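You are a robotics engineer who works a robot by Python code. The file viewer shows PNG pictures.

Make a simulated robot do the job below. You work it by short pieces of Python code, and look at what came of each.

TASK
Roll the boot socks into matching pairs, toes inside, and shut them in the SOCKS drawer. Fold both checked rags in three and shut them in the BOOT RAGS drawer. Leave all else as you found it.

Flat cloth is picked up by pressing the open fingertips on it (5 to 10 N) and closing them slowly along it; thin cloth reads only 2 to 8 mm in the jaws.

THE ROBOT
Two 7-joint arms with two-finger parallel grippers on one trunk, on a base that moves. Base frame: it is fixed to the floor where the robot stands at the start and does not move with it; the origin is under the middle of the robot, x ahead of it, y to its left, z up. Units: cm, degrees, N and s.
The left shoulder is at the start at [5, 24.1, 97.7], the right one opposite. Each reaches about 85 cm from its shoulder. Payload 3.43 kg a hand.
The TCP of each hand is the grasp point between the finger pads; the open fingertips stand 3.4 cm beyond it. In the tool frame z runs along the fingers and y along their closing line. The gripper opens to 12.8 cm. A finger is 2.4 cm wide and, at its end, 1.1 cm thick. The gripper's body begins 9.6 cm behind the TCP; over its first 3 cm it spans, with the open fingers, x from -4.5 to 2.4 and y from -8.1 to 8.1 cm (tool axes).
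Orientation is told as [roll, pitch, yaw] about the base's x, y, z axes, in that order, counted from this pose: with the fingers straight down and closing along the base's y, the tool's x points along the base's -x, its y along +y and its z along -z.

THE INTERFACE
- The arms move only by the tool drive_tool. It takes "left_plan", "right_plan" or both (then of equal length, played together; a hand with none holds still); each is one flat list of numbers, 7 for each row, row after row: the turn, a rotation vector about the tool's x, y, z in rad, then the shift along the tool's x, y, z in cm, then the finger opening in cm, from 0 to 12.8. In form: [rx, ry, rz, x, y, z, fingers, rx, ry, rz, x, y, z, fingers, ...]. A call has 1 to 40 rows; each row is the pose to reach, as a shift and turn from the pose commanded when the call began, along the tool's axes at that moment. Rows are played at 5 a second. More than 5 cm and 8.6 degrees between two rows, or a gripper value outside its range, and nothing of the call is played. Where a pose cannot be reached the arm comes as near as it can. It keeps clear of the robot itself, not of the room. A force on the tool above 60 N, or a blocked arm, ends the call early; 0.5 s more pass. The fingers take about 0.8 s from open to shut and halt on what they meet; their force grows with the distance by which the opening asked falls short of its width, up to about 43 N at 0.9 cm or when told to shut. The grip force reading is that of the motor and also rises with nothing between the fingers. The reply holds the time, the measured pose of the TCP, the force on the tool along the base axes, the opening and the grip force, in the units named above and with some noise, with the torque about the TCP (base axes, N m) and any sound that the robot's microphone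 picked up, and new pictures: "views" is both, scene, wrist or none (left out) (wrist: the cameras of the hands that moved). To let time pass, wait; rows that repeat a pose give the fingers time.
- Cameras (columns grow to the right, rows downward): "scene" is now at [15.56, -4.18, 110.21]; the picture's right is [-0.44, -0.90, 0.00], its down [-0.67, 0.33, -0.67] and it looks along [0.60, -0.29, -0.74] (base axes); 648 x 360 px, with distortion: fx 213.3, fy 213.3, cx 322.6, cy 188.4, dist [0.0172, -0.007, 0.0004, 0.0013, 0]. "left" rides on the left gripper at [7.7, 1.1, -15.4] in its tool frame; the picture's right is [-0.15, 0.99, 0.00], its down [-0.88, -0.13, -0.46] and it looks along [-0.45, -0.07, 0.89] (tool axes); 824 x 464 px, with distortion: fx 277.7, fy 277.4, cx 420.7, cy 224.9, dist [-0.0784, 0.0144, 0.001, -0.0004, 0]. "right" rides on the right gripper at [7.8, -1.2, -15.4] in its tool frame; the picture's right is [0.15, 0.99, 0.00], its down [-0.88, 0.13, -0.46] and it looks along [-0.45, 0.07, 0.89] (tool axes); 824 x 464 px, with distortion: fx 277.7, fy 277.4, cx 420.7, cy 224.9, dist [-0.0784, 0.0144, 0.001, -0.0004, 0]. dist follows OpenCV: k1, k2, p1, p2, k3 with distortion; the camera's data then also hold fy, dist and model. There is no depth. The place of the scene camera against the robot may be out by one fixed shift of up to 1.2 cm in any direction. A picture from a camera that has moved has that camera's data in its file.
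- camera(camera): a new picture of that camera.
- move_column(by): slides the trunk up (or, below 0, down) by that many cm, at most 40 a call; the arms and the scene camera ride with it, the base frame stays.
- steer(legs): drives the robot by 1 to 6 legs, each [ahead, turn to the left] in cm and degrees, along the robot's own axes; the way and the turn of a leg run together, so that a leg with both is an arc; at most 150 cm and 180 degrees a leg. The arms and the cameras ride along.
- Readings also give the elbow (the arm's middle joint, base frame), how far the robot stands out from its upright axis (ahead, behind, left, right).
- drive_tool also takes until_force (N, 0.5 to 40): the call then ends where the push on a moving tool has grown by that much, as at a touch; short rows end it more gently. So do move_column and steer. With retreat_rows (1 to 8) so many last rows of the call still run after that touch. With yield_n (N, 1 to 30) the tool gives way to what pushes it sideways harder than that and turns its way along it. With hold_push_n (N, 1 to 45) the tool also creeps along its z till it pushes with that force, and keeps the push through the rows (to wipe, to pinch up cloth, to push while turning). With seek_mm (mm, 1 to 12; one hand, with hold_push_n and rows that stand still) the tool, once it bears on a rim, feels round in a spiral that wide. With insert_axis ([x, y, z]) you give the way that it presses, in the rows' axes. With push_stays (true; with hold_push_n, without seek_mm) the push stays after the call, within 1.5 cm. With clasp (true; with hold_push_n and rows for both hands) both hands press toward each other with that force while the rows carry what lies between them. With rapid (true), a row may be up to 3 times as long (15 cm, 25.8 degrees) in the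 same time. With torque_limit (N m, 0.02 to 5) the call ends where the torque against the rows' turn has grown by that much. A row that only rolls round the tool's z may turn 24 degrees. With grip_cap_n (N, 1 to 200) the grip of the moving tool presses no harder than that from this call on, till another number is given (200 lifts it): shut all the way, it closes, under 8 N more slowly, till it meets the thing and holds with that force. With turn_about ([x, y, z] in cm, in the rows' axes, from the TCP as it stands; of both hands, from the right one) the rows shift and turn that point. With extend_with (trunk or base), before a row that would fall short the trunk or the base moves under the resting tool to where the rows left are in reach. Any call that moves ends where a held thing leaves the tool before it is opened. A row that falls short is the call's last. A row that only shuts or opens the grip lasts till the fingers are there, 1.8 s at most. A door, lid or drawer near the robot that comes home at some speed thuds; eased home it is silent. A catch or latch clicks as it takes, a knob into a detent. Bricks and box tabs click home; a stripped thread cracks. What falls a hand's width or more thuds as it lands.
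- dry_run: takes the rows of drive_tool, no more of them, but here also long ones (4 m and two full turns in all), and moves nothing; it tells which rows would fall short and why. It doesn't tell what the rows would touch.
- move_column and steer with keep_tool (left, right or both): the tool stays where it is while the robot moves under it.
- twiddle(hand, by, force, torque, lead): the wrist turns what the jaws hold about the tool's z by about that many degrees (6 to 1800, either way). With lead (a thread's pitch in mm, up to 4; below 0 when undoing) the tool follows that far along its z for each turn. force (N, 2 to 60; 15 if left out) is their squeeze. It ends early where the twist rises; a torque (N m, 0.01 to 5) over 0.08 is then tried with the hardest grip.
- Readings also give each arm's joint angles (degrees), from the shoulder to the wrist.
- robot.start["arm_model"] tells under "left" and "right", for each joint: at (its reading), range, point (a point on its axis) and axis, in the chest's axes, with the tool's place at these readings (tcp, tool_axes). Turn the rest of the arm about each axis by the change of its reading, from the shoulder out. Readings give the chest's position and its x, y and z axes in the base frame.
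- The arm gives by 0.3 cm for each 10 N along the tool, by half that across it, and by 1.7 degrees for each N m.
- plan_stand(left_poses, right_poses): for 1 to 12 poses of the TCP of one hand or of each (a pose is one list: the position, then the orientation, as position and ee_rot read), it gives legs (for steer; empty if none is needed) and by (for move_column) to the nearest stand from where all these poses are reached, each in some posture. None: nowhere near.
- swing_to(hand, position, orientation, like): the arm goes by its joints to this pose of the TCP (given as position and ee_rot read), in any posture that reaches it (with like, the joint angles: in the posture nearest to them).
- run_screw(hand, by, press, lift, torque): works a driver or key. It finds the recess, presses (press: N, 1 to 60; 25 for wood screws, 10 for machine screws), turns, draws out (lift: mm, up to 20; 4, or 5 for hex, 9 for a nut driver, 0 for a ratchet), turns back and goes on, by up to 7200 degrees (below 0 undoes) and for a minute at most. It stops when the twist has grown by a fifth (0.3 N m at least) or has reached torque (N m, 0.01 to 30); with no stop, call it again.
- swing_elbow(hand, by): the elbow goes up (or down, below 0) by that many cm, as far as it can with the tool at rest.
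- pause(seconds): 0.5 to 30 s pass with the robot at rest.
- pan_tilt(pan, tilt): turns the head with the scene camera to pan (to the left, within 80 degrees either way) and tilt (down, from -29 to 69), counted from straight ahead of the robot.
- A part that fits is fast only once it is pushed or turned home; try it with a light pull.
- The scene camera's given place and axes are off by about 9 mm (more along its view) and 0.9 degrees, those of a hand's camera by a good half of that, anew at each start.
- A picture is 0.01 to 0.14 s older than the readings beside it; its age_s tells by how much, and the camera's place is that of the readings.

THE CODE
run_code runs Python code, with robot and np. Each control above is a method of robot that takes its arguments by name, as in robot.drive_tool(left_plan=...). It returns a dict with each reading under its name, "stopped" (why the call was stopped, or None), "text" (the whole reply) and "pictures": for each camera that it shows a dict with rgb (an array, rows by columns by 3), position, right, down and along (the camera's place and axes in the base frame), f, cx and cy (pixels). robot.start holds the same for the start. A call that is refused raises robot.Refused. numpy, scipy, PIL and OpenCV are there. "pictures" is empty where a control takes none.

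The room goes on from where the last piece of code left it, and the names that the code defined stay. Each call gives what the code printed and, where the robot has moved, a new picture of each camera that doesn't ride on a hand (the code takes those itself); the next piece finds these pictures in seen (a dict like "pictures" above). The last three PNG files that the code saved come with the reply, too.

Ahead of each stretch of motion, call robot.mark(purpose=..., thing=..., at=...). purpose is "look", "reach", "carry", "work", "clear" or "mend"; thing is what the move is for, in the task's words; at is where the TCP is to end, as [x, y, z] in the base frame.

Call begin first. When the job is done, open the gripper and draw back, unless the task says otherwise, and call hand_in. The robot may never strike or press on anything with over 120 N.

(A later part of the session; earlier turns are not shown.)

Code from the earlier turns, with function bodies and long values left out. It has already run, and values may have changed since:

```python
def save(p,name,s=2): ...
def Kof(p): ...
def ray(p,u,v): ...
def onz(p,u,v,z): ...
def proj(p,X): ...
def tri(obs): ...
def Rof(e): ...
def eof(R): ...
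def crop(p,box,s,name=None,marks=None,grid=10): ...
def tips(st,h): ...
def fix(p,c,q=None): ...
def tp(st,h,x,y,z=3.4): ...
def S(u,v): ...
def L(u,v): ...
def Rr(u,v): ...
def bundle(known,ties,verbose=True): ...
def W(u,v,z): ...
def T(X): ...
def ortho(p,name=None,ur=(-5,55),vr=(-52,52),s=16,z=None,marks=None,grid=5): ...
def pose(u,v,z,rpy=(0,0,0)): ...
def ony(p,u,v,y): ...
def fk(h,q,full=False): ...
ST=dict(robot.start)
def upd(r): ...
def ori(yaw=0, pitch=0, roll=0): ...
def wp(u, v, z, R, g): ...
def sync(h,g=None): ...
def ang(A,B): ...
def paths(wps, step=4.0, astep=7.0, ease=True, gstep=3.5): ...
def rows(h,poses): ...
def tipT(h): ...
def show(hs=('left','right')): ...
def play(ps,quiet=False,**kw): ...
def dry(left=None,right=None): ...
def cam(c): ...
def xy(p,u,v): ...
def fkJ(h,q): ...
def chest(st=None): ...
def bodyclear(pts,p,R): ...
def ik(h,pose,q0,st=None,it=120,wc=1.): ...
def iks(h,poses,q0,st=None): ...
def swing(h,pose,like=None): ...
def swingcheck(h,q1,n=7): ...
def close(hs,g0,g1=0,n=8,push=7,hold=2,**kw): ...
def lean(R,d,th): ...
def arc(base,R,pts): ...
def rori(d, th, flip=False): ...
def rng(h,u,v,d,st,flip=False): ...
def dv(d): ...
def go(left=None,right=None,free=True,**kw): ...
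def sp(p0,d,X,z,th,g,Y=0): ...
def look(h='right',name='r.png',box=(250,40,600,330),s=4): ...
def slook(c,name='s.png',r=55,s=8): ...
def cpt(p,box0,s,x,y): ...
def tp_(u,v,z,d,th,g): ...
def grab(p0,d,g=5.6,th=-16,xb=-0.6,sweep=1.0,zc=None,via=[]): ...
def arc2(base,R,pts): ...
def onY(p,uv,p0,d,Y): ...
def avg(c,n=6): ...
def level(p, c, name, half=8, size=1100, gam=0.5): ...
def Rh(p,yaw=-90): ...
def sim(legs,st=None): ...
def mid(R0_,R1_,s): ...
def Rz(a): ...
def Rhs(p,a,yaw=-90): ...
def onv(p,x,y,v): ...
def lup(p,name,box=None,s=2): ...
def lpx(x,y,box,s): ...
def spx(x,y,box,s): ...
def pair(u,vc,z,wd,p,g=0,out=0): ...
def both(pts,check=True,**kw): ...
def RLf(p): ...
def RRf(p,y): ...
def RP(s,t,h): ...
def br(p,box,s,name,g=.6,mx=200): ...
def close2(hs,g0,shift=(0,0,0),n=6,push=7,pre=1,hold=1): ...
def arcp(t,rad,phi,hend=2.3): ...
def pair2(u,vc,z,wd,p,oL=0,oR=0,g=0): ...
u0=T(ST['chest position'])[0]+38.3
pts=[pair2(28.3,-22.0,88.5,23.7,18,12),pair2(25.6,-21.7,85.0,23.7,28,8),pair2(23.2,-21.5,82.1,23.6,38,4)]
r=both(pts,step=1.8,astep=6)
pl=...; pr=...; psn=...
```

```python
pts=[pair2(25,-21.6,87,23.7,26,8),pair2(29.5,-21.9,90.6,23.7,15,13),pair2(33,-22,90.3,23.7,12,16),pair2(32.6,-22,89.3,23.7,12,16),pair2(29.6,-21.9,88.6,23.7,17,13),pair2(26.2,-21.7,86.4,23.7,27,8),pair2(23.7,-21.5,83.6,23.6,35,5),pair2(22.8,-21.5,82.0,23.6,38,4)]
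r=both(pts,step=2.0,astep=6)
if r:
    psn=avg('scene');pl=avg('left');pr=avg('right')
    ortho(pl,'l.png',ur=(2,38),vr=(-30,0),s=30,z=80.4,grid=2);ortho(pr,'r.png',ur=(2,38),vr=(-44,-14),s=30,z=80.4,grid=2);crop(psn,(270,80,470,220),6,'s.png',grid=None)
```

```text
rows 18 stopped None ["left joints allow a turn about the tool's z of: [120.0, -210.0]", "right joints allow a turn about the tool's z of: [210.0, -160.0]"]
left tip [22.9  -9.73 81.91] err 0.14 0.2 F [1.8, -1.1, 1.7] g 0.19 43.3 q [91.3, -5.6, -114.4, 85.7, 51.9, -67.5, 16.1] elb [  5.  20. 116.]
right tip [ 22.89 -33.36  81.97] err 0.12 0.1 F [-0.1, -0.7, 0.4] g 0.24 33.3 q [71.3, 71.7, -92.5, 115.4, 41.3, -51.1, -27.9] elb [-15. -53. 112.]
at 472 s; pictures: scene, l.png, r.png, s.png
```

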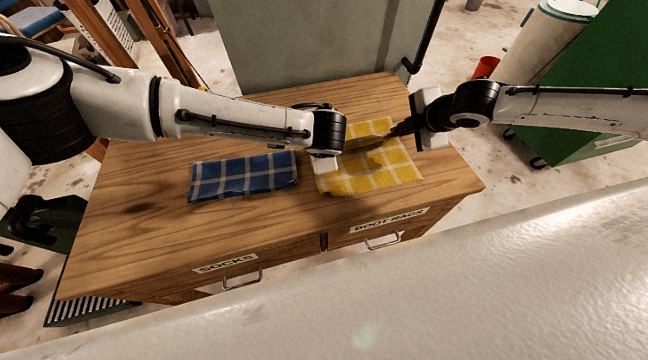

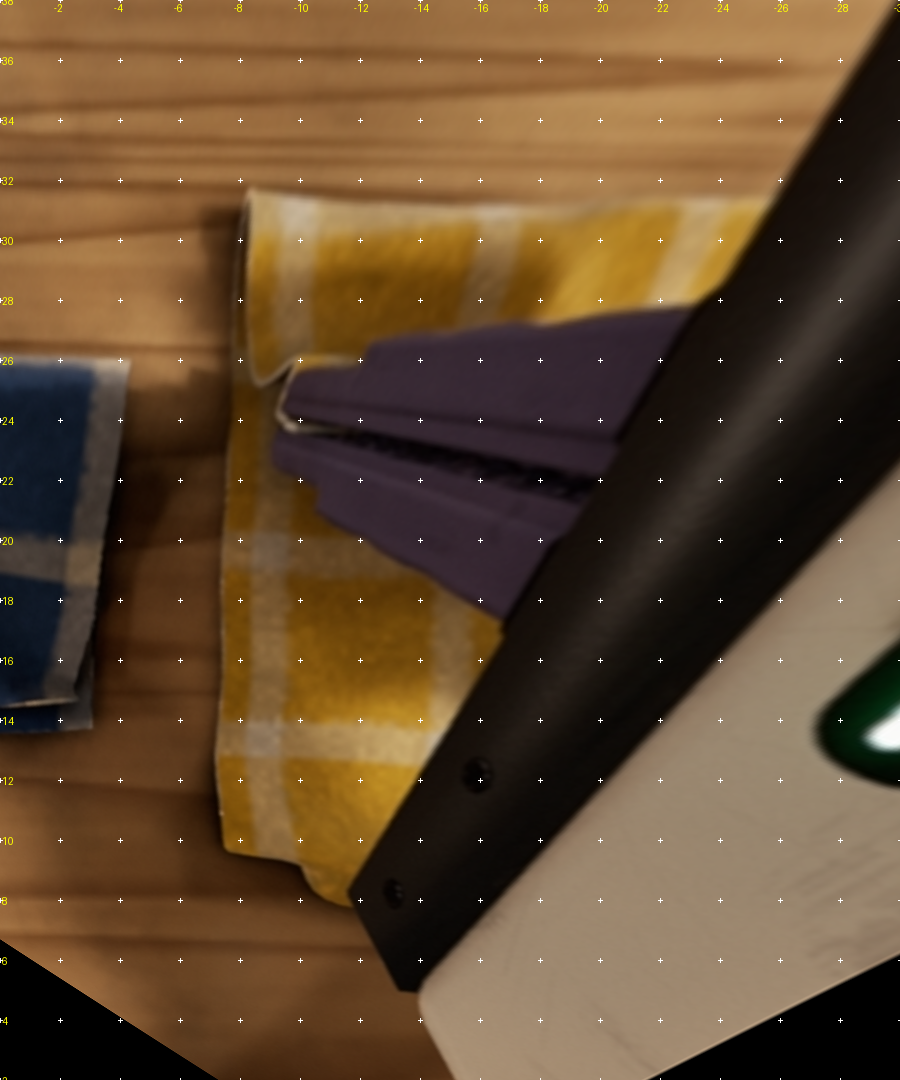

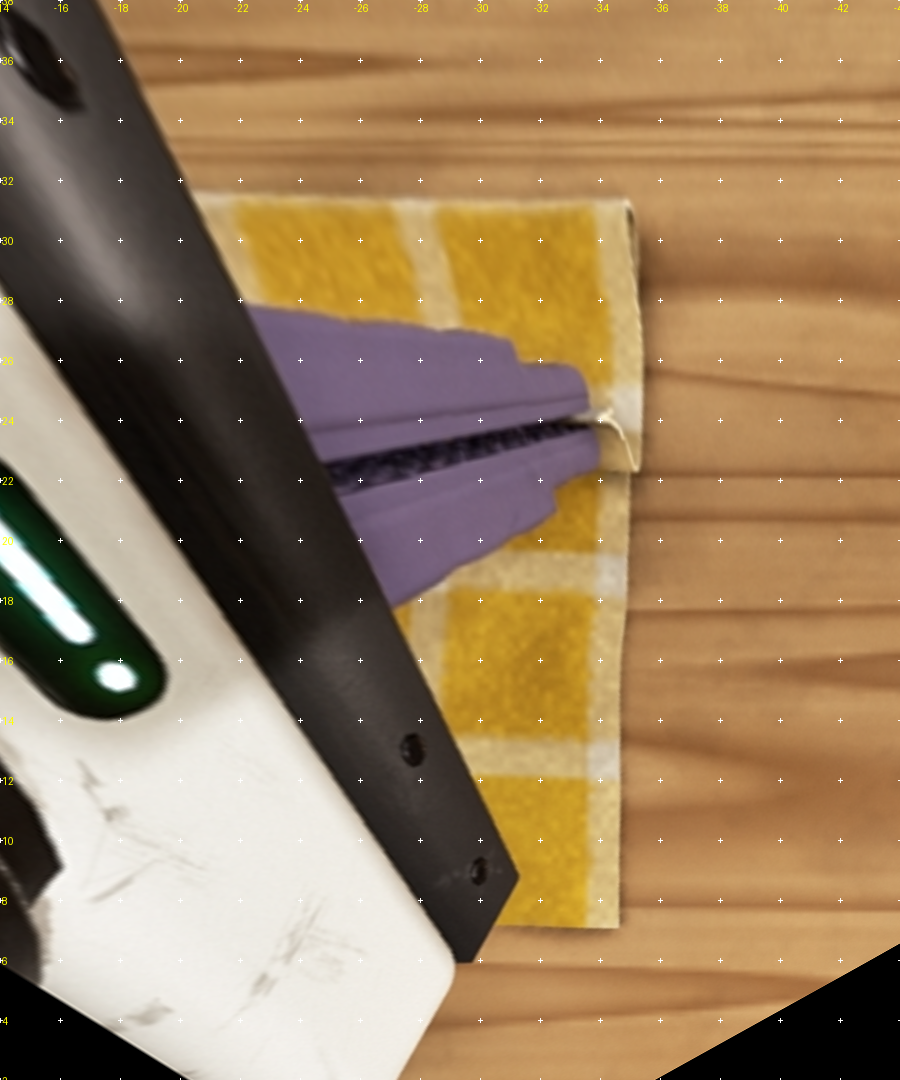

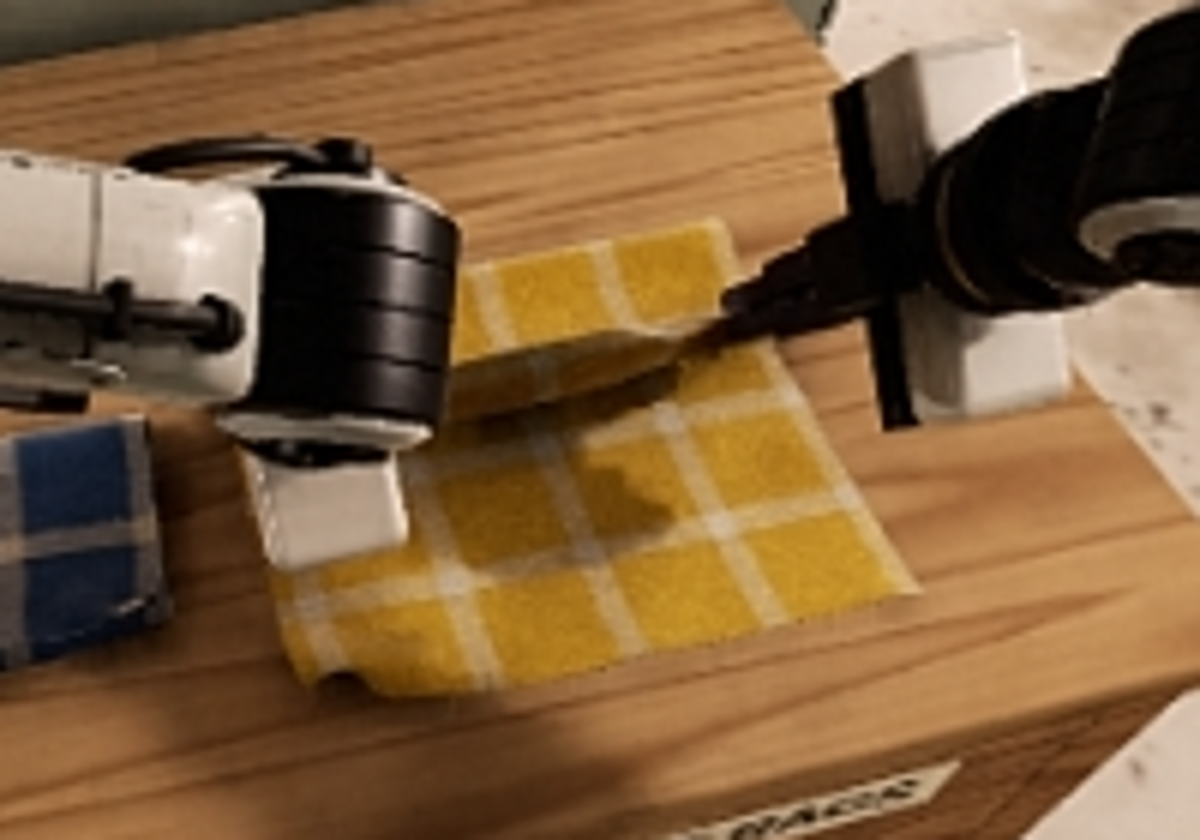

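```python
pts=[pair2(25.5,-21.6,87,23.7,28,8),pair2(31,-21.9,89.5,23.7,20,14),pair2(36,-22,87.8,23.7,20,17),pair2(38.5,-22,85.2,23.7,24,18),pair2(35.5,-22,85.6,23.7,24,17),pair2(31,-21.9,86,23.7,26,13),pair2(26.8,-21.7,84.6,23.7,32,8),pair2(23.6,-21.5,82.2,23.6,38,4)]
robot.mark(purpose='mend',thing='yellow checked rag',at=[float(x) for x in pts[-1][0][0]])
r=both(pts,step=2.0,astep=6)
if r:
    psn=avg('scene');pl=avg('left');pr=avg('right')
    ortho(pl,'l.png',ur=(2,38),vr=(-30,0),s=30,z=80.4,grid=2);ortho(pr,'r.png',ur=(2,38),vr=(-44,-14),s=30,z=80.4,grid=2);crop(psn,(270,80,470,220),6,'s.png',grid=None)
```

```text
rows 21 stopped None ["left joints allow a turn about the tool's z of: [120.0, -210.0]", "right joints allow a turn about the tool's z of: [210.0, -160.0]"]
left tip [23.73 -9.68 82.21] err 0.12 0.2 F [0.1, -2.8, 1.5] g 0.19 42.8 q [92.2, -5.7, -115.1, 84.7, 52.6, -66.0, 15.6] elb [  5.  19. 116.]
right tip [ 23.67 -33.34  82.19] err 0.08 0.2 F [1.7, 0.1, -0.4] g 0.24 33.2 q [72.7, 70.5, -93.2, 114.0, 42.4, -51.4, -28.3] elb [-15. -52. 112.]
at 476 s; pictures: scene, l.png, r.png, s.png
```

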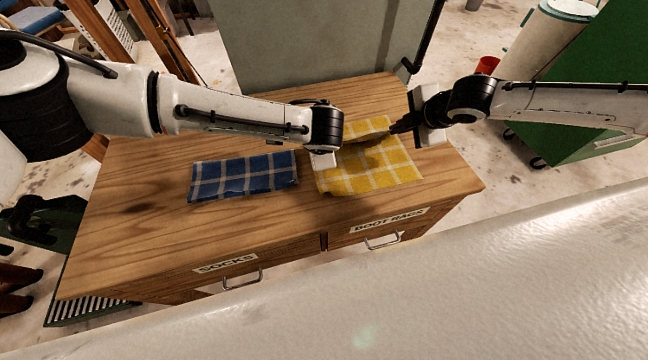

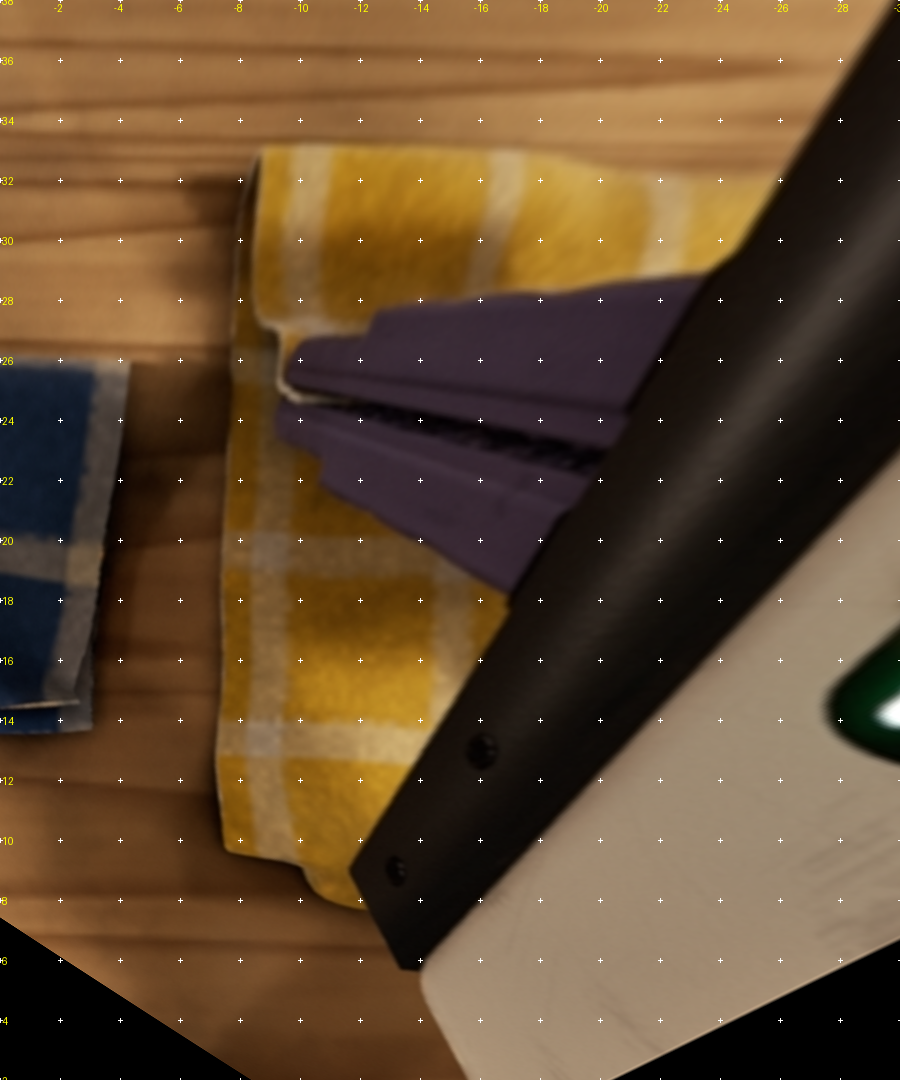

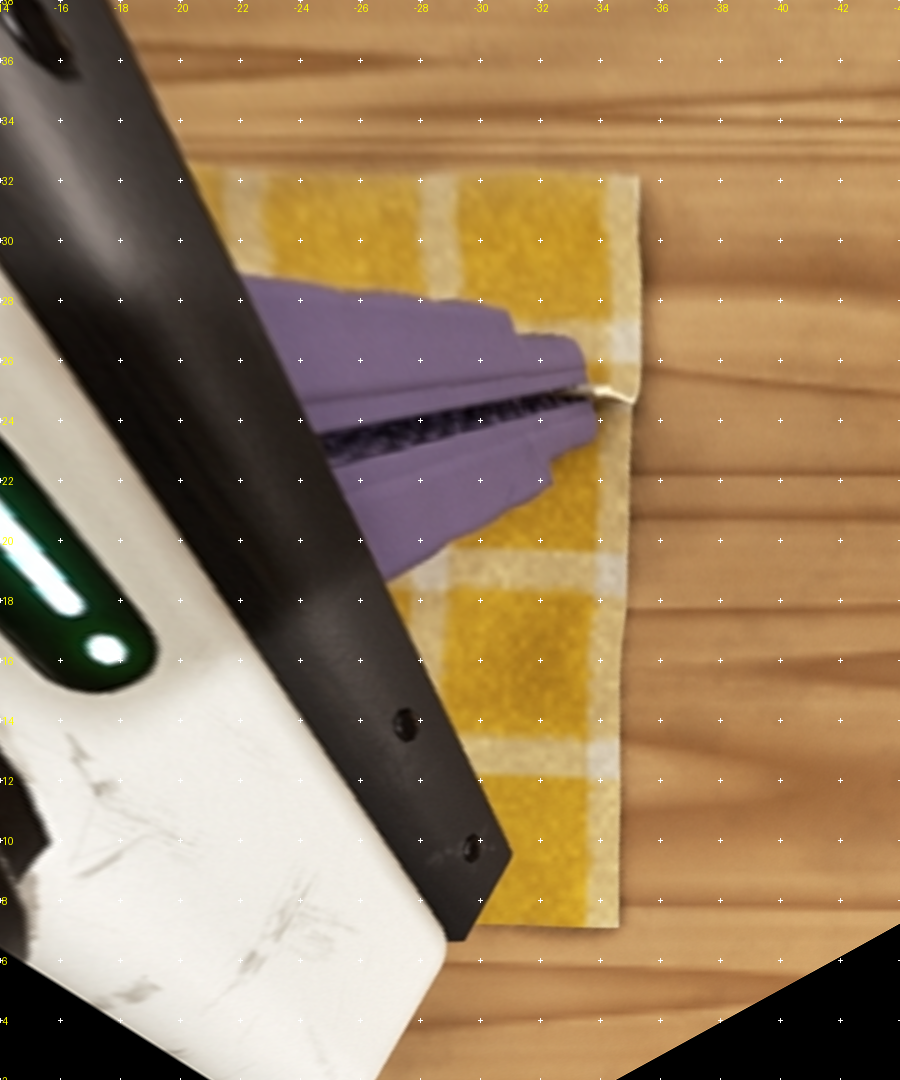

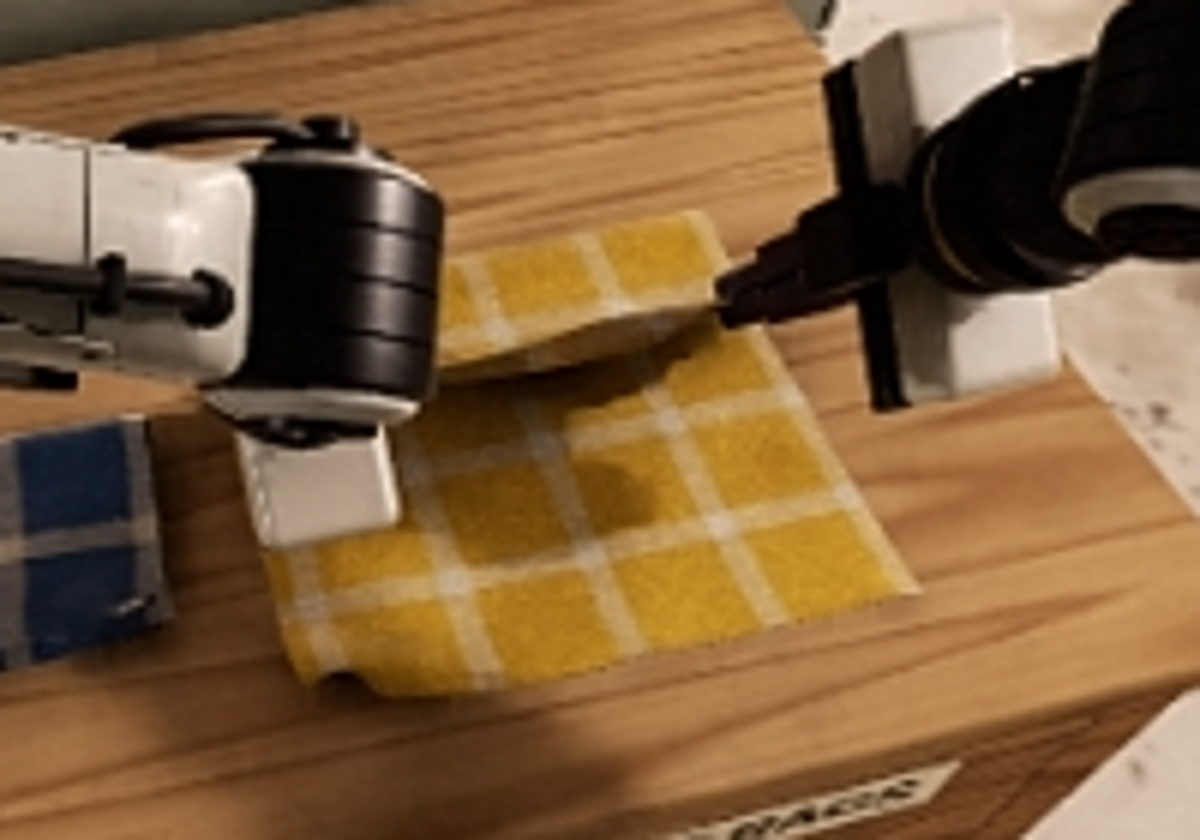

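```python
robot.mark(purpose='clear',thing='yellow checked rag',at=[float(x) for x in W(9,-10,91)])
pts=[pair2(22,-21.5,81.6,23.6,42,4),pair2(21.2,-21.5,81.85,23.6,41,4,0,1.4),pair2(17.8,-21.5,82.0,23.6,33,4,0,1.5),pair2(13,-21.3,85.5,23.8,14,4,0,3),pair2(9.5,-21.1,88,24,0,0,0,3.8)]
r=both(pts,step=1.7,gstep=.7)
if r:
    psn=avg('scene');pl=avg('left');pr=avg('right')
    ortho(pl,'l.png',ur=(2,38),vr=(-30,0),s=30,z=80.3,grid=2);ortho(pr,'r.png',ur=(2,38),vr=(-44,-14),s=30,z=80.3,grid=2);br(pl,(350,140,510,260),7,'c.png',g=.9,mx=230)
```

```text
rows 12 stopped None ["left joints allow a turn about the tool's z of: [160.0, -180.0]", "right joints allow a turn about the tool's z of: [210.0, -120.0]"]
left tip [ 9.61 -9.11 88.  ] err 0.11 0.2 F [2.1, -1.2, 0.1] g 3.7 0.0 q [94.3, -3.4, -96.1, 81.3, 95.1, -84.1, -5.8] elb [  5.  20. 118.]
right tip [  9.58 -33.17  88.06] err 0.12 0.0 F [1.6, 0.2, -0.1] g 3.67 0.0 q [86.8, 69.8, -87.5, 113.1, 88.8, -90.0, -46.8] elb [-14. -52. 115.]
at 479 s; pictures: scene, l.png, r.png, c.png
```

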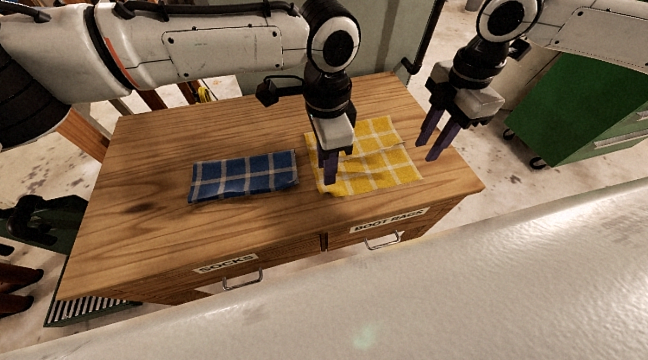

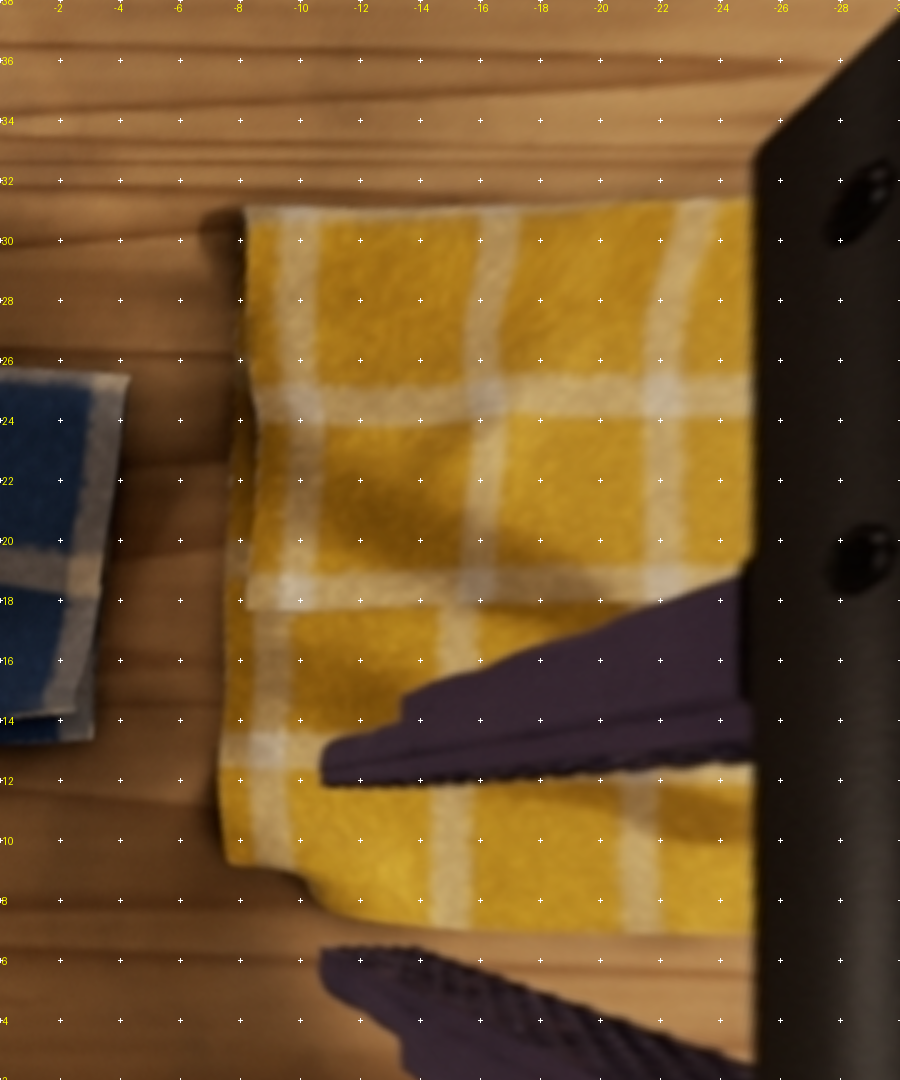

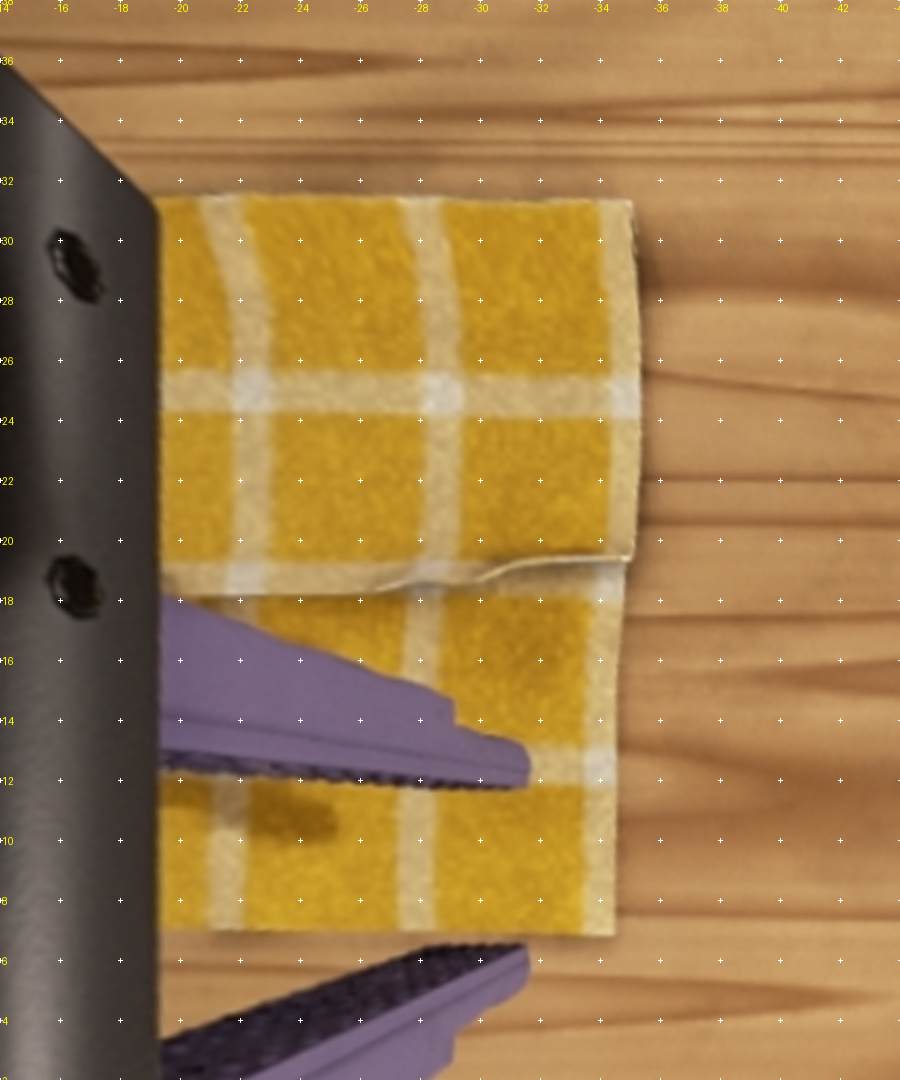

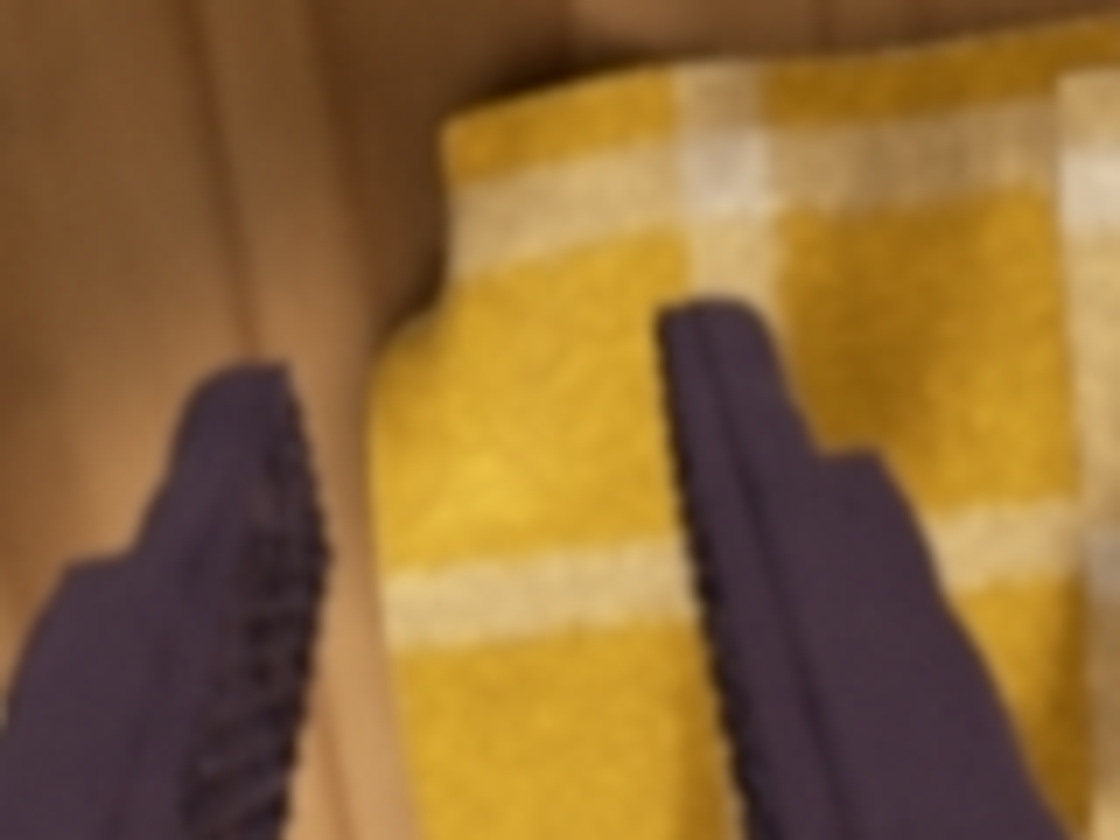

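```python
RLp=Rhs(0,-8,-90);RRp=Rh(0,90)
cl=np.array([8.35,-13.3]);cr=np.array([8.0,-32.7])
pts=[(wp(*(cl+[.2,.9]),84,RLp,3.6),wp(*cr,84,RRp,3.6)),(wp(*cl,80.45,RLp,3.6),wp(*cr,80.3,RRp,3.6))]
robot.mark(purpose='reach',thing='yellow checked rag',at=[float(x) for x in pts[-1][0][0]])
sync('left');sync('right')
r=both(pts,step=2.5)
look('left','l0.png',box=(320,110,540,260),s=5)
r=close2(['left','right'],3.6,(1.0,0,0))
look('left','l.png',box=(320,80,560,260),s=5);look('right','r.png',box=(300,110,540,260),s=5)
pl=avg('left');pr=avg('right');ortho(pr,'o.png',ur=(2,38),vr=(-44,-14),s=30,z=80.3,grid=2)
```

```text
rows 5 stopped None ["left joints allow a turn about the tool's z of: [160.0, -180.0]", "right joints allow a turn about the tool's z of: [210.0, -120.0]"]
left tip [  8.33 -13.23  80.34] err 0.12 0.4 F [1.3, -0.5, 0.8] g 3.7 0.0 q [86.2, -5.2, -101.4, 80.5, 88.5, -70.9, -3.5] elb [  4.  20. 113.]
right tip [  8.02 -32.7   80.22] err 0.08 0.1 F [-0.8, 0.5, 2.0] g 3.67 0.0 q [79.8, 70.0, -94.1, 114.7, 81.0, -79.1, -44.4] elb [-14. -52. 113.]
rows 8 stopped None ["left joints allow a turn about the tool's z of: [160.0, -180.0]", "right joints allow a turn about the tool's z of: [210.0, -120.0]"]
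left tip [  9.26 -13.42  80.28] err 0.23 0.2 F [1.1, -0.3, 7.2] g 0.19 34.7 q [85.7, -5.7, -101.0, 77.9, 88.8, -71.0, -5.8] elb [  4.  19. 113.]
right tip [  8.93 -32.61  80.14] err 0.19 0.2 F [-1.4, 1.2, 5.8] g 0.22 34.3 q [79.6, 68.7, -93.8, 112.5, 81.3, -78.9, -45.4] elb [-13. -52. 113.]
at 483 s; pictures: scene, l.png, r.png, o.png
```

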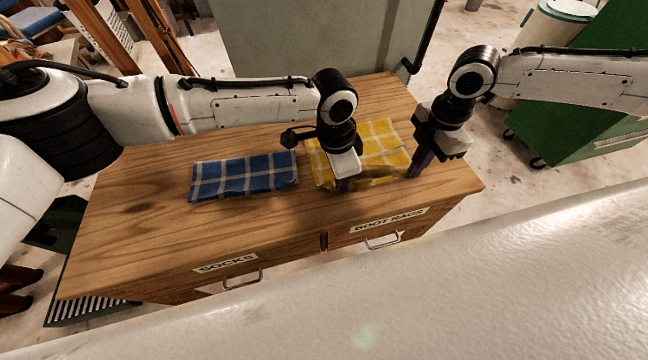

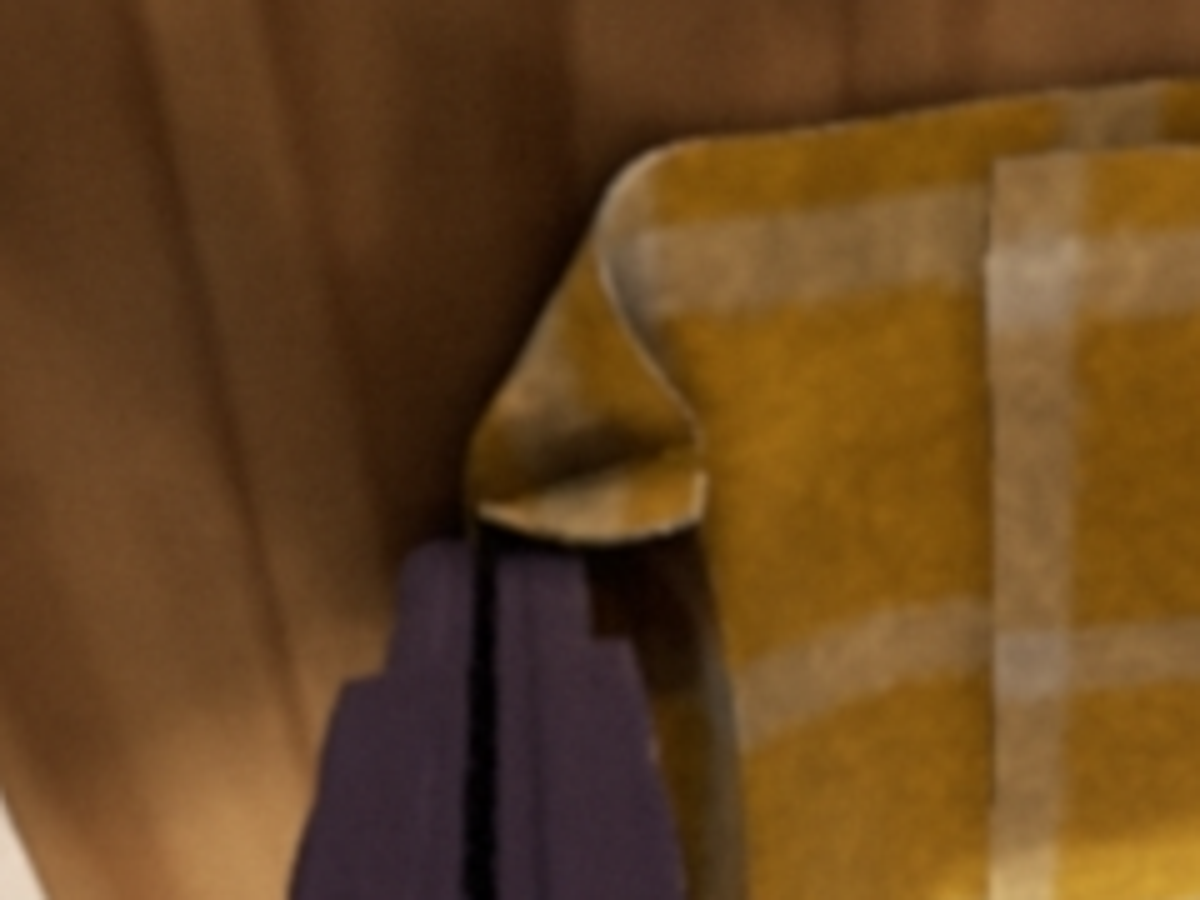

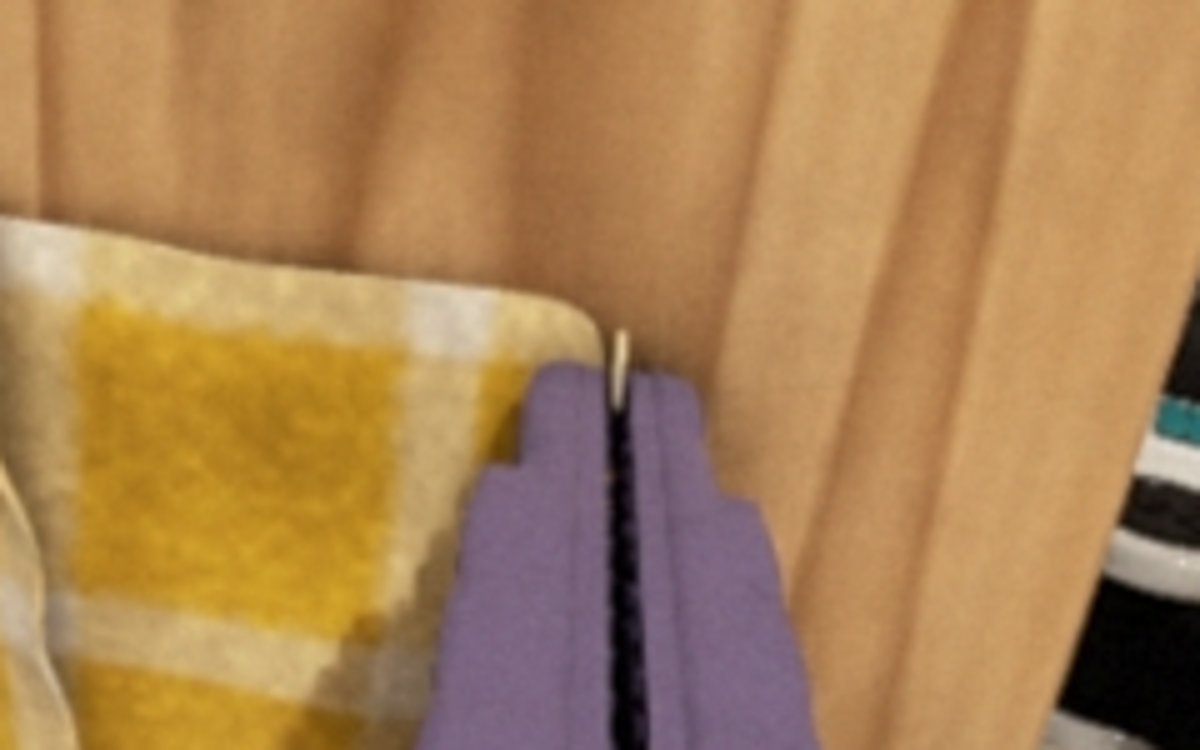

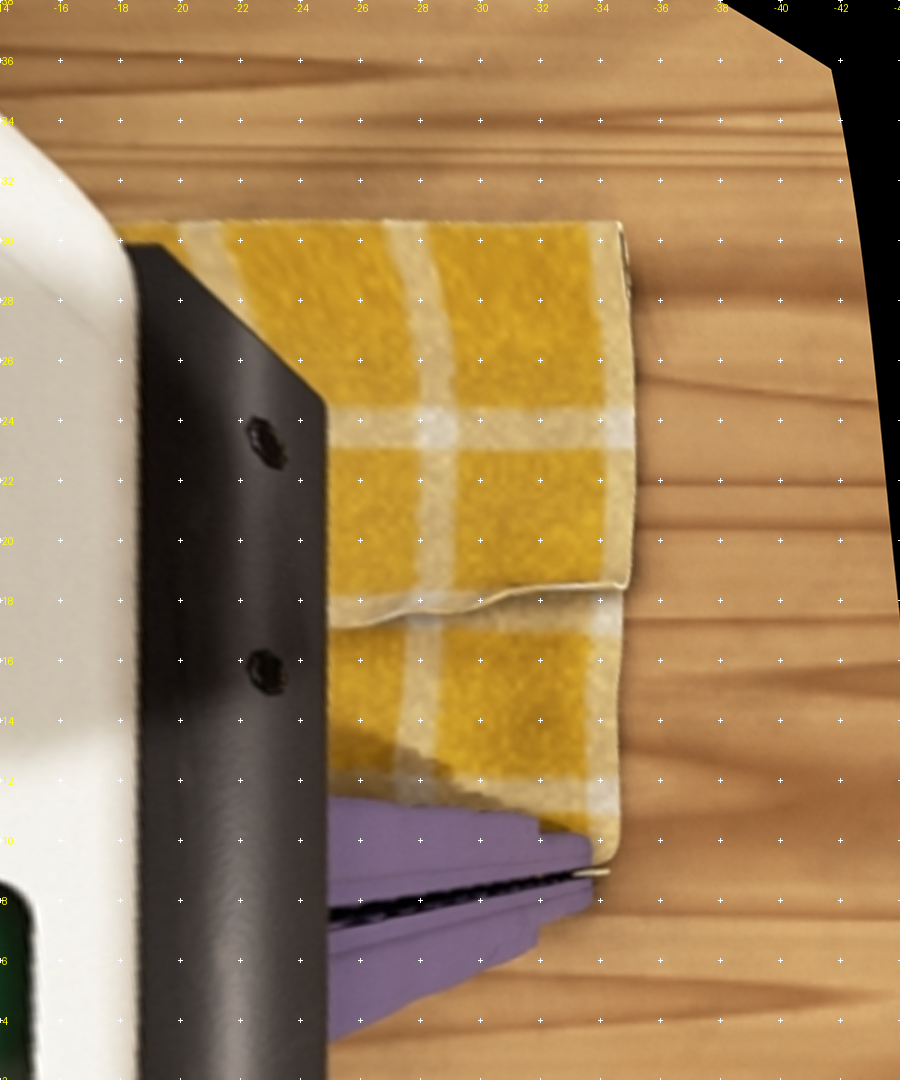

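```python
sync('left',0);sync('right',0);tl=tipT('left');tr=tipT('right')
e_=np.array([-1,0.012]);pts=[]
for phi,pL,oL,pR in[(30,0,9,0),(65,0,12,-3),(100,-1,16,-9),(135,-2,20,-16),(172,-4,24,-22)]:
    k=.2*min(phi/65,1)
    pts.append((wp(*arcp(tl-[0,k,0],8.0,phi,1.0),Rhs(pL,-oL,-90),0),wp(*arcp(tr+[0,k,0],8.2,phi,1.0),Rh(pR,90),0)))
print(arcp(tl,8.0,172,1.0),arcp(tr,8.2,172,1.0))
robot.mark(purpose='work',thing='yellow checked rag',at=[float(x) for x in pts[-1][0][0]])
r=both(pts,step=2.0,astep=6)
if r:
    pl=avg('left');pr=avg('right');psn=avg('scene')
    look('left','l.png',box=(260,60,560,280),s=4);look('right','r.png',box=(280,90,580,280),s=4);crop(psn,(280,90,450,210),7,'s.png',grid=None)
```

```text
(np.float64(25.186103143300855), np.float64(-13.608578762133863), np.float64(82.13533418631442)) (np.float64(25.252800580155643), np.float64(-32.808907061635146), np.float64(82.15982865208339))
8 right hand would fall short: row 7, 8 (row 7: the arm is stretched; short by 0.4 cm and 0.0 degrees; no clear posture reaches the last pose from here; it does with the base 10.0 cm ahead and 0.0 to the left; it does with the tool turned by [-4.0, -14.0, 0.0] degrees about the base axes; with extend_with the robot looks for a place from which the rows are in reach)
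at 483 s; pictures: scene
```

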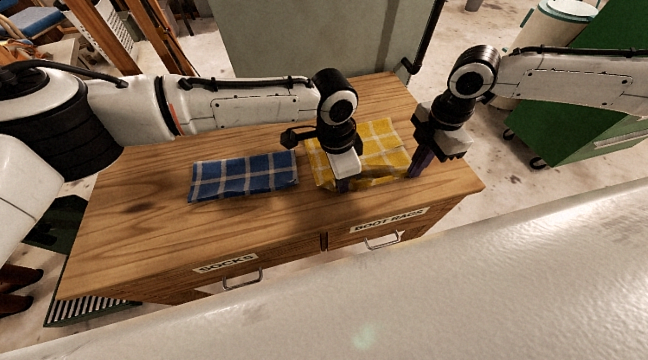

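```python
pts=[]
for phi,pL,oL,pR in[(30,0,9,0),(65,0,12,-2),(100,0,16,-6),(135,-1,20,-9),(172,-2,24,-12)]:
    k=.2*min(phi/65,1)
    pts.append((wp(*arcp(tl-[0,k,0],8.0,phi,1.0),Rhs(pL,-oL,-90),0),wp(*arcp(tr+[0,k,0],8.2,phi,1.0),Rh(pR,90),0)))
r=both(pts,step=2.0,astep=6)
if r:
    pl=avg('left');pr=avg('right');psn=avg('scene')
    look('left','l.png',box=(260,60,560,280),s=4);look('right','r.png',box=(280,90,580,280),s=4);crop(psn,(280,90,450,210),7,'s.png',grid=None)
```

```text
rows 14 stopped None ["left joints allow a turn about the tool's z of: [120.0, -220.0]", "right joints allow a turn about the tool's z of: [250.0, -90.0]"]
left tip [ 25.28 -13.66  81.88] err 0.31 0.2 F [1.1, -2.9, 2.1] g 0.19 34.2 q [79.0, -10.7, -86.3, 33.2, 99.0, -69.5, -49.9] elb [  3.  17. 110.]
right tip [ 25.27 -32.67  81.85] err 0.31 0.7 F [-1.1, 0.3, 2.4] g 0.22 35.5 q [82.7, 29.8, -90.1, 43.5, 90.7, -94.6, -76.0] elb [  2. -38. 112.]
at 486 s; pictures: scene, l.png, r.png, s.png
```

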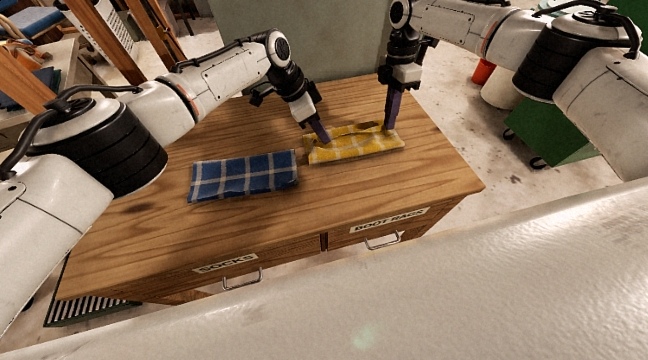

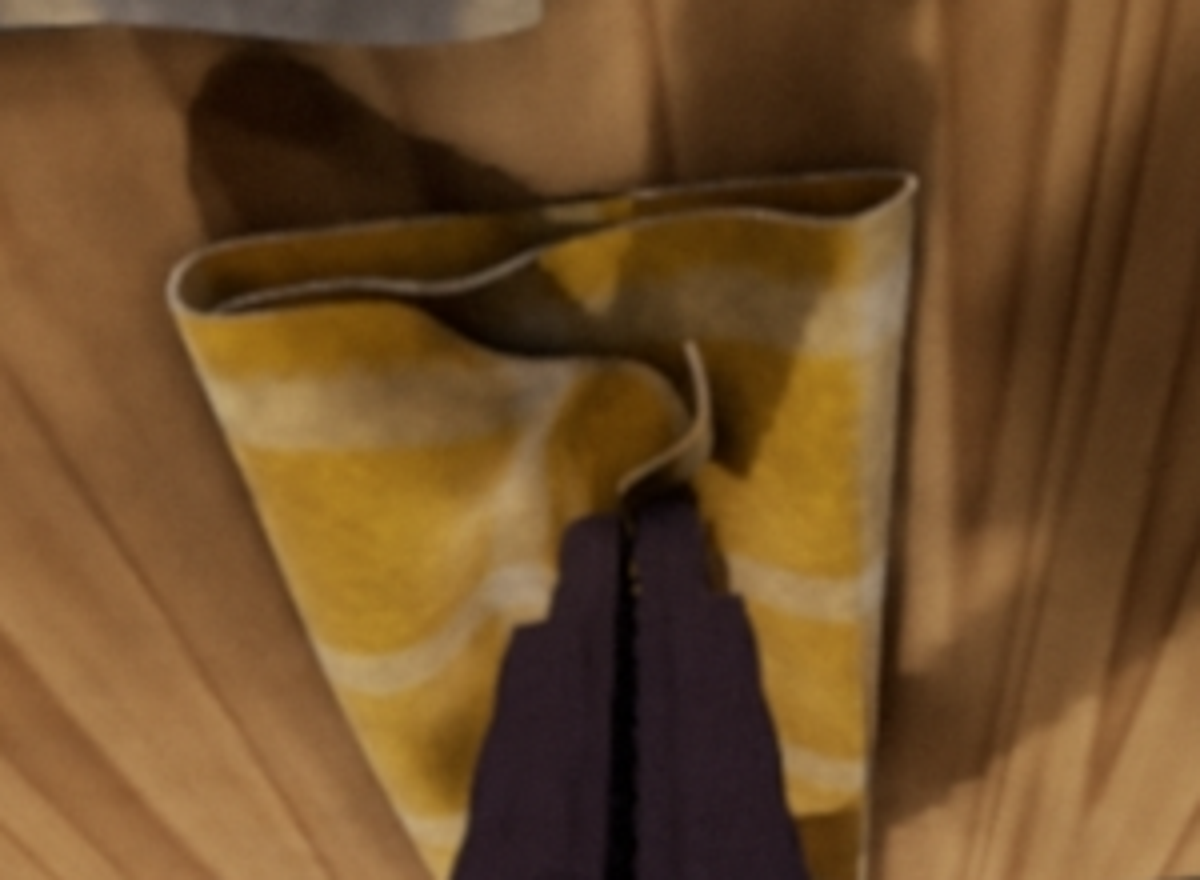

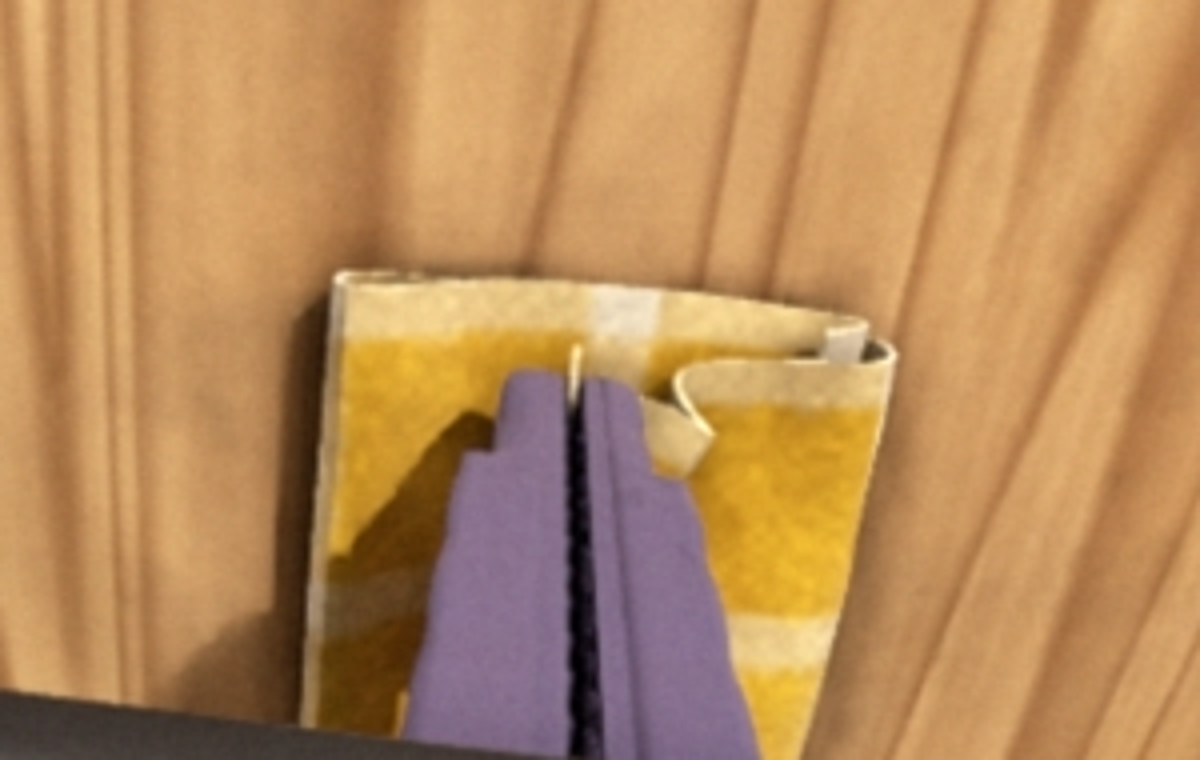

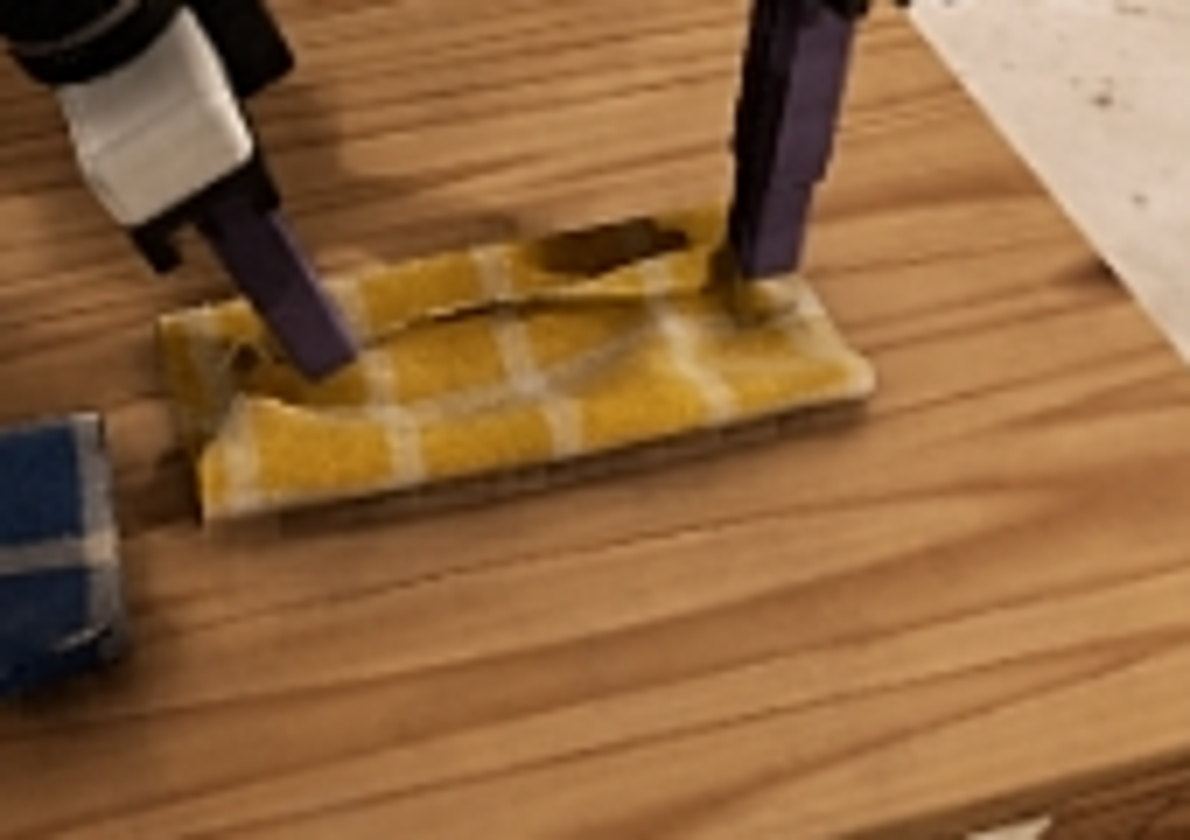

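```python
tl=tipT('left');tr=tipT('right');pts=[]
for xL,xR,dz,g_,pL,pR in[(0.8,2.0,0.1,0,0,-8),(1.6,2.8,0.3,1.6,2,-6),(4.8,5.6,0.7,1.8,10,1),(5.0,5.5,7,3.5,14,6)]:
    pts.append((wp(*(tl+[xL,0,dz]),Rhs(pL,-24,-90),g_),wp(*(tr+[xR,0,dz]),Rh(pR,90),g_)))
r=both(pts,step=1.5,gstep=.7)
if r:
    pl=avg('left');pr=avg('right');psn=avg('scene')
    look('left','l.png',box=(220,90,520,290),s=4);look('right','r.png',box=(330,90,630,290),s=4);crop(psn,(280,90,450,210),7,'s.png',grid=None)
```

```text
rows 12 stopped None ["left joints allow a turn about the tool's z of: [130.0, -210.0]", "right joints allow a turn about the tool's z of: [240.0, -100.0]"]
left tip [ 30.37 -13.55  88.65] err 0.27 0.1 F [3.7, -4.6, 0.1] g 3.4 0.0 q [86.4, -4.4, -89.8, 47.9, 91.9, -60.9, -41.9] elb [  5.  20. 114.]
right tip [ 30.81 -32.74  88.57] err 0.29 0.5 F [0.2, 0.1, 1.0] g 3.51 0.0 q [89.4, 38.1, -89.3, 59.2, 87.1, -84.9, -68.8] elb [ -1. -41. 115.]
at 489 s; pictures: scene, l.png, r.png, s.png
```

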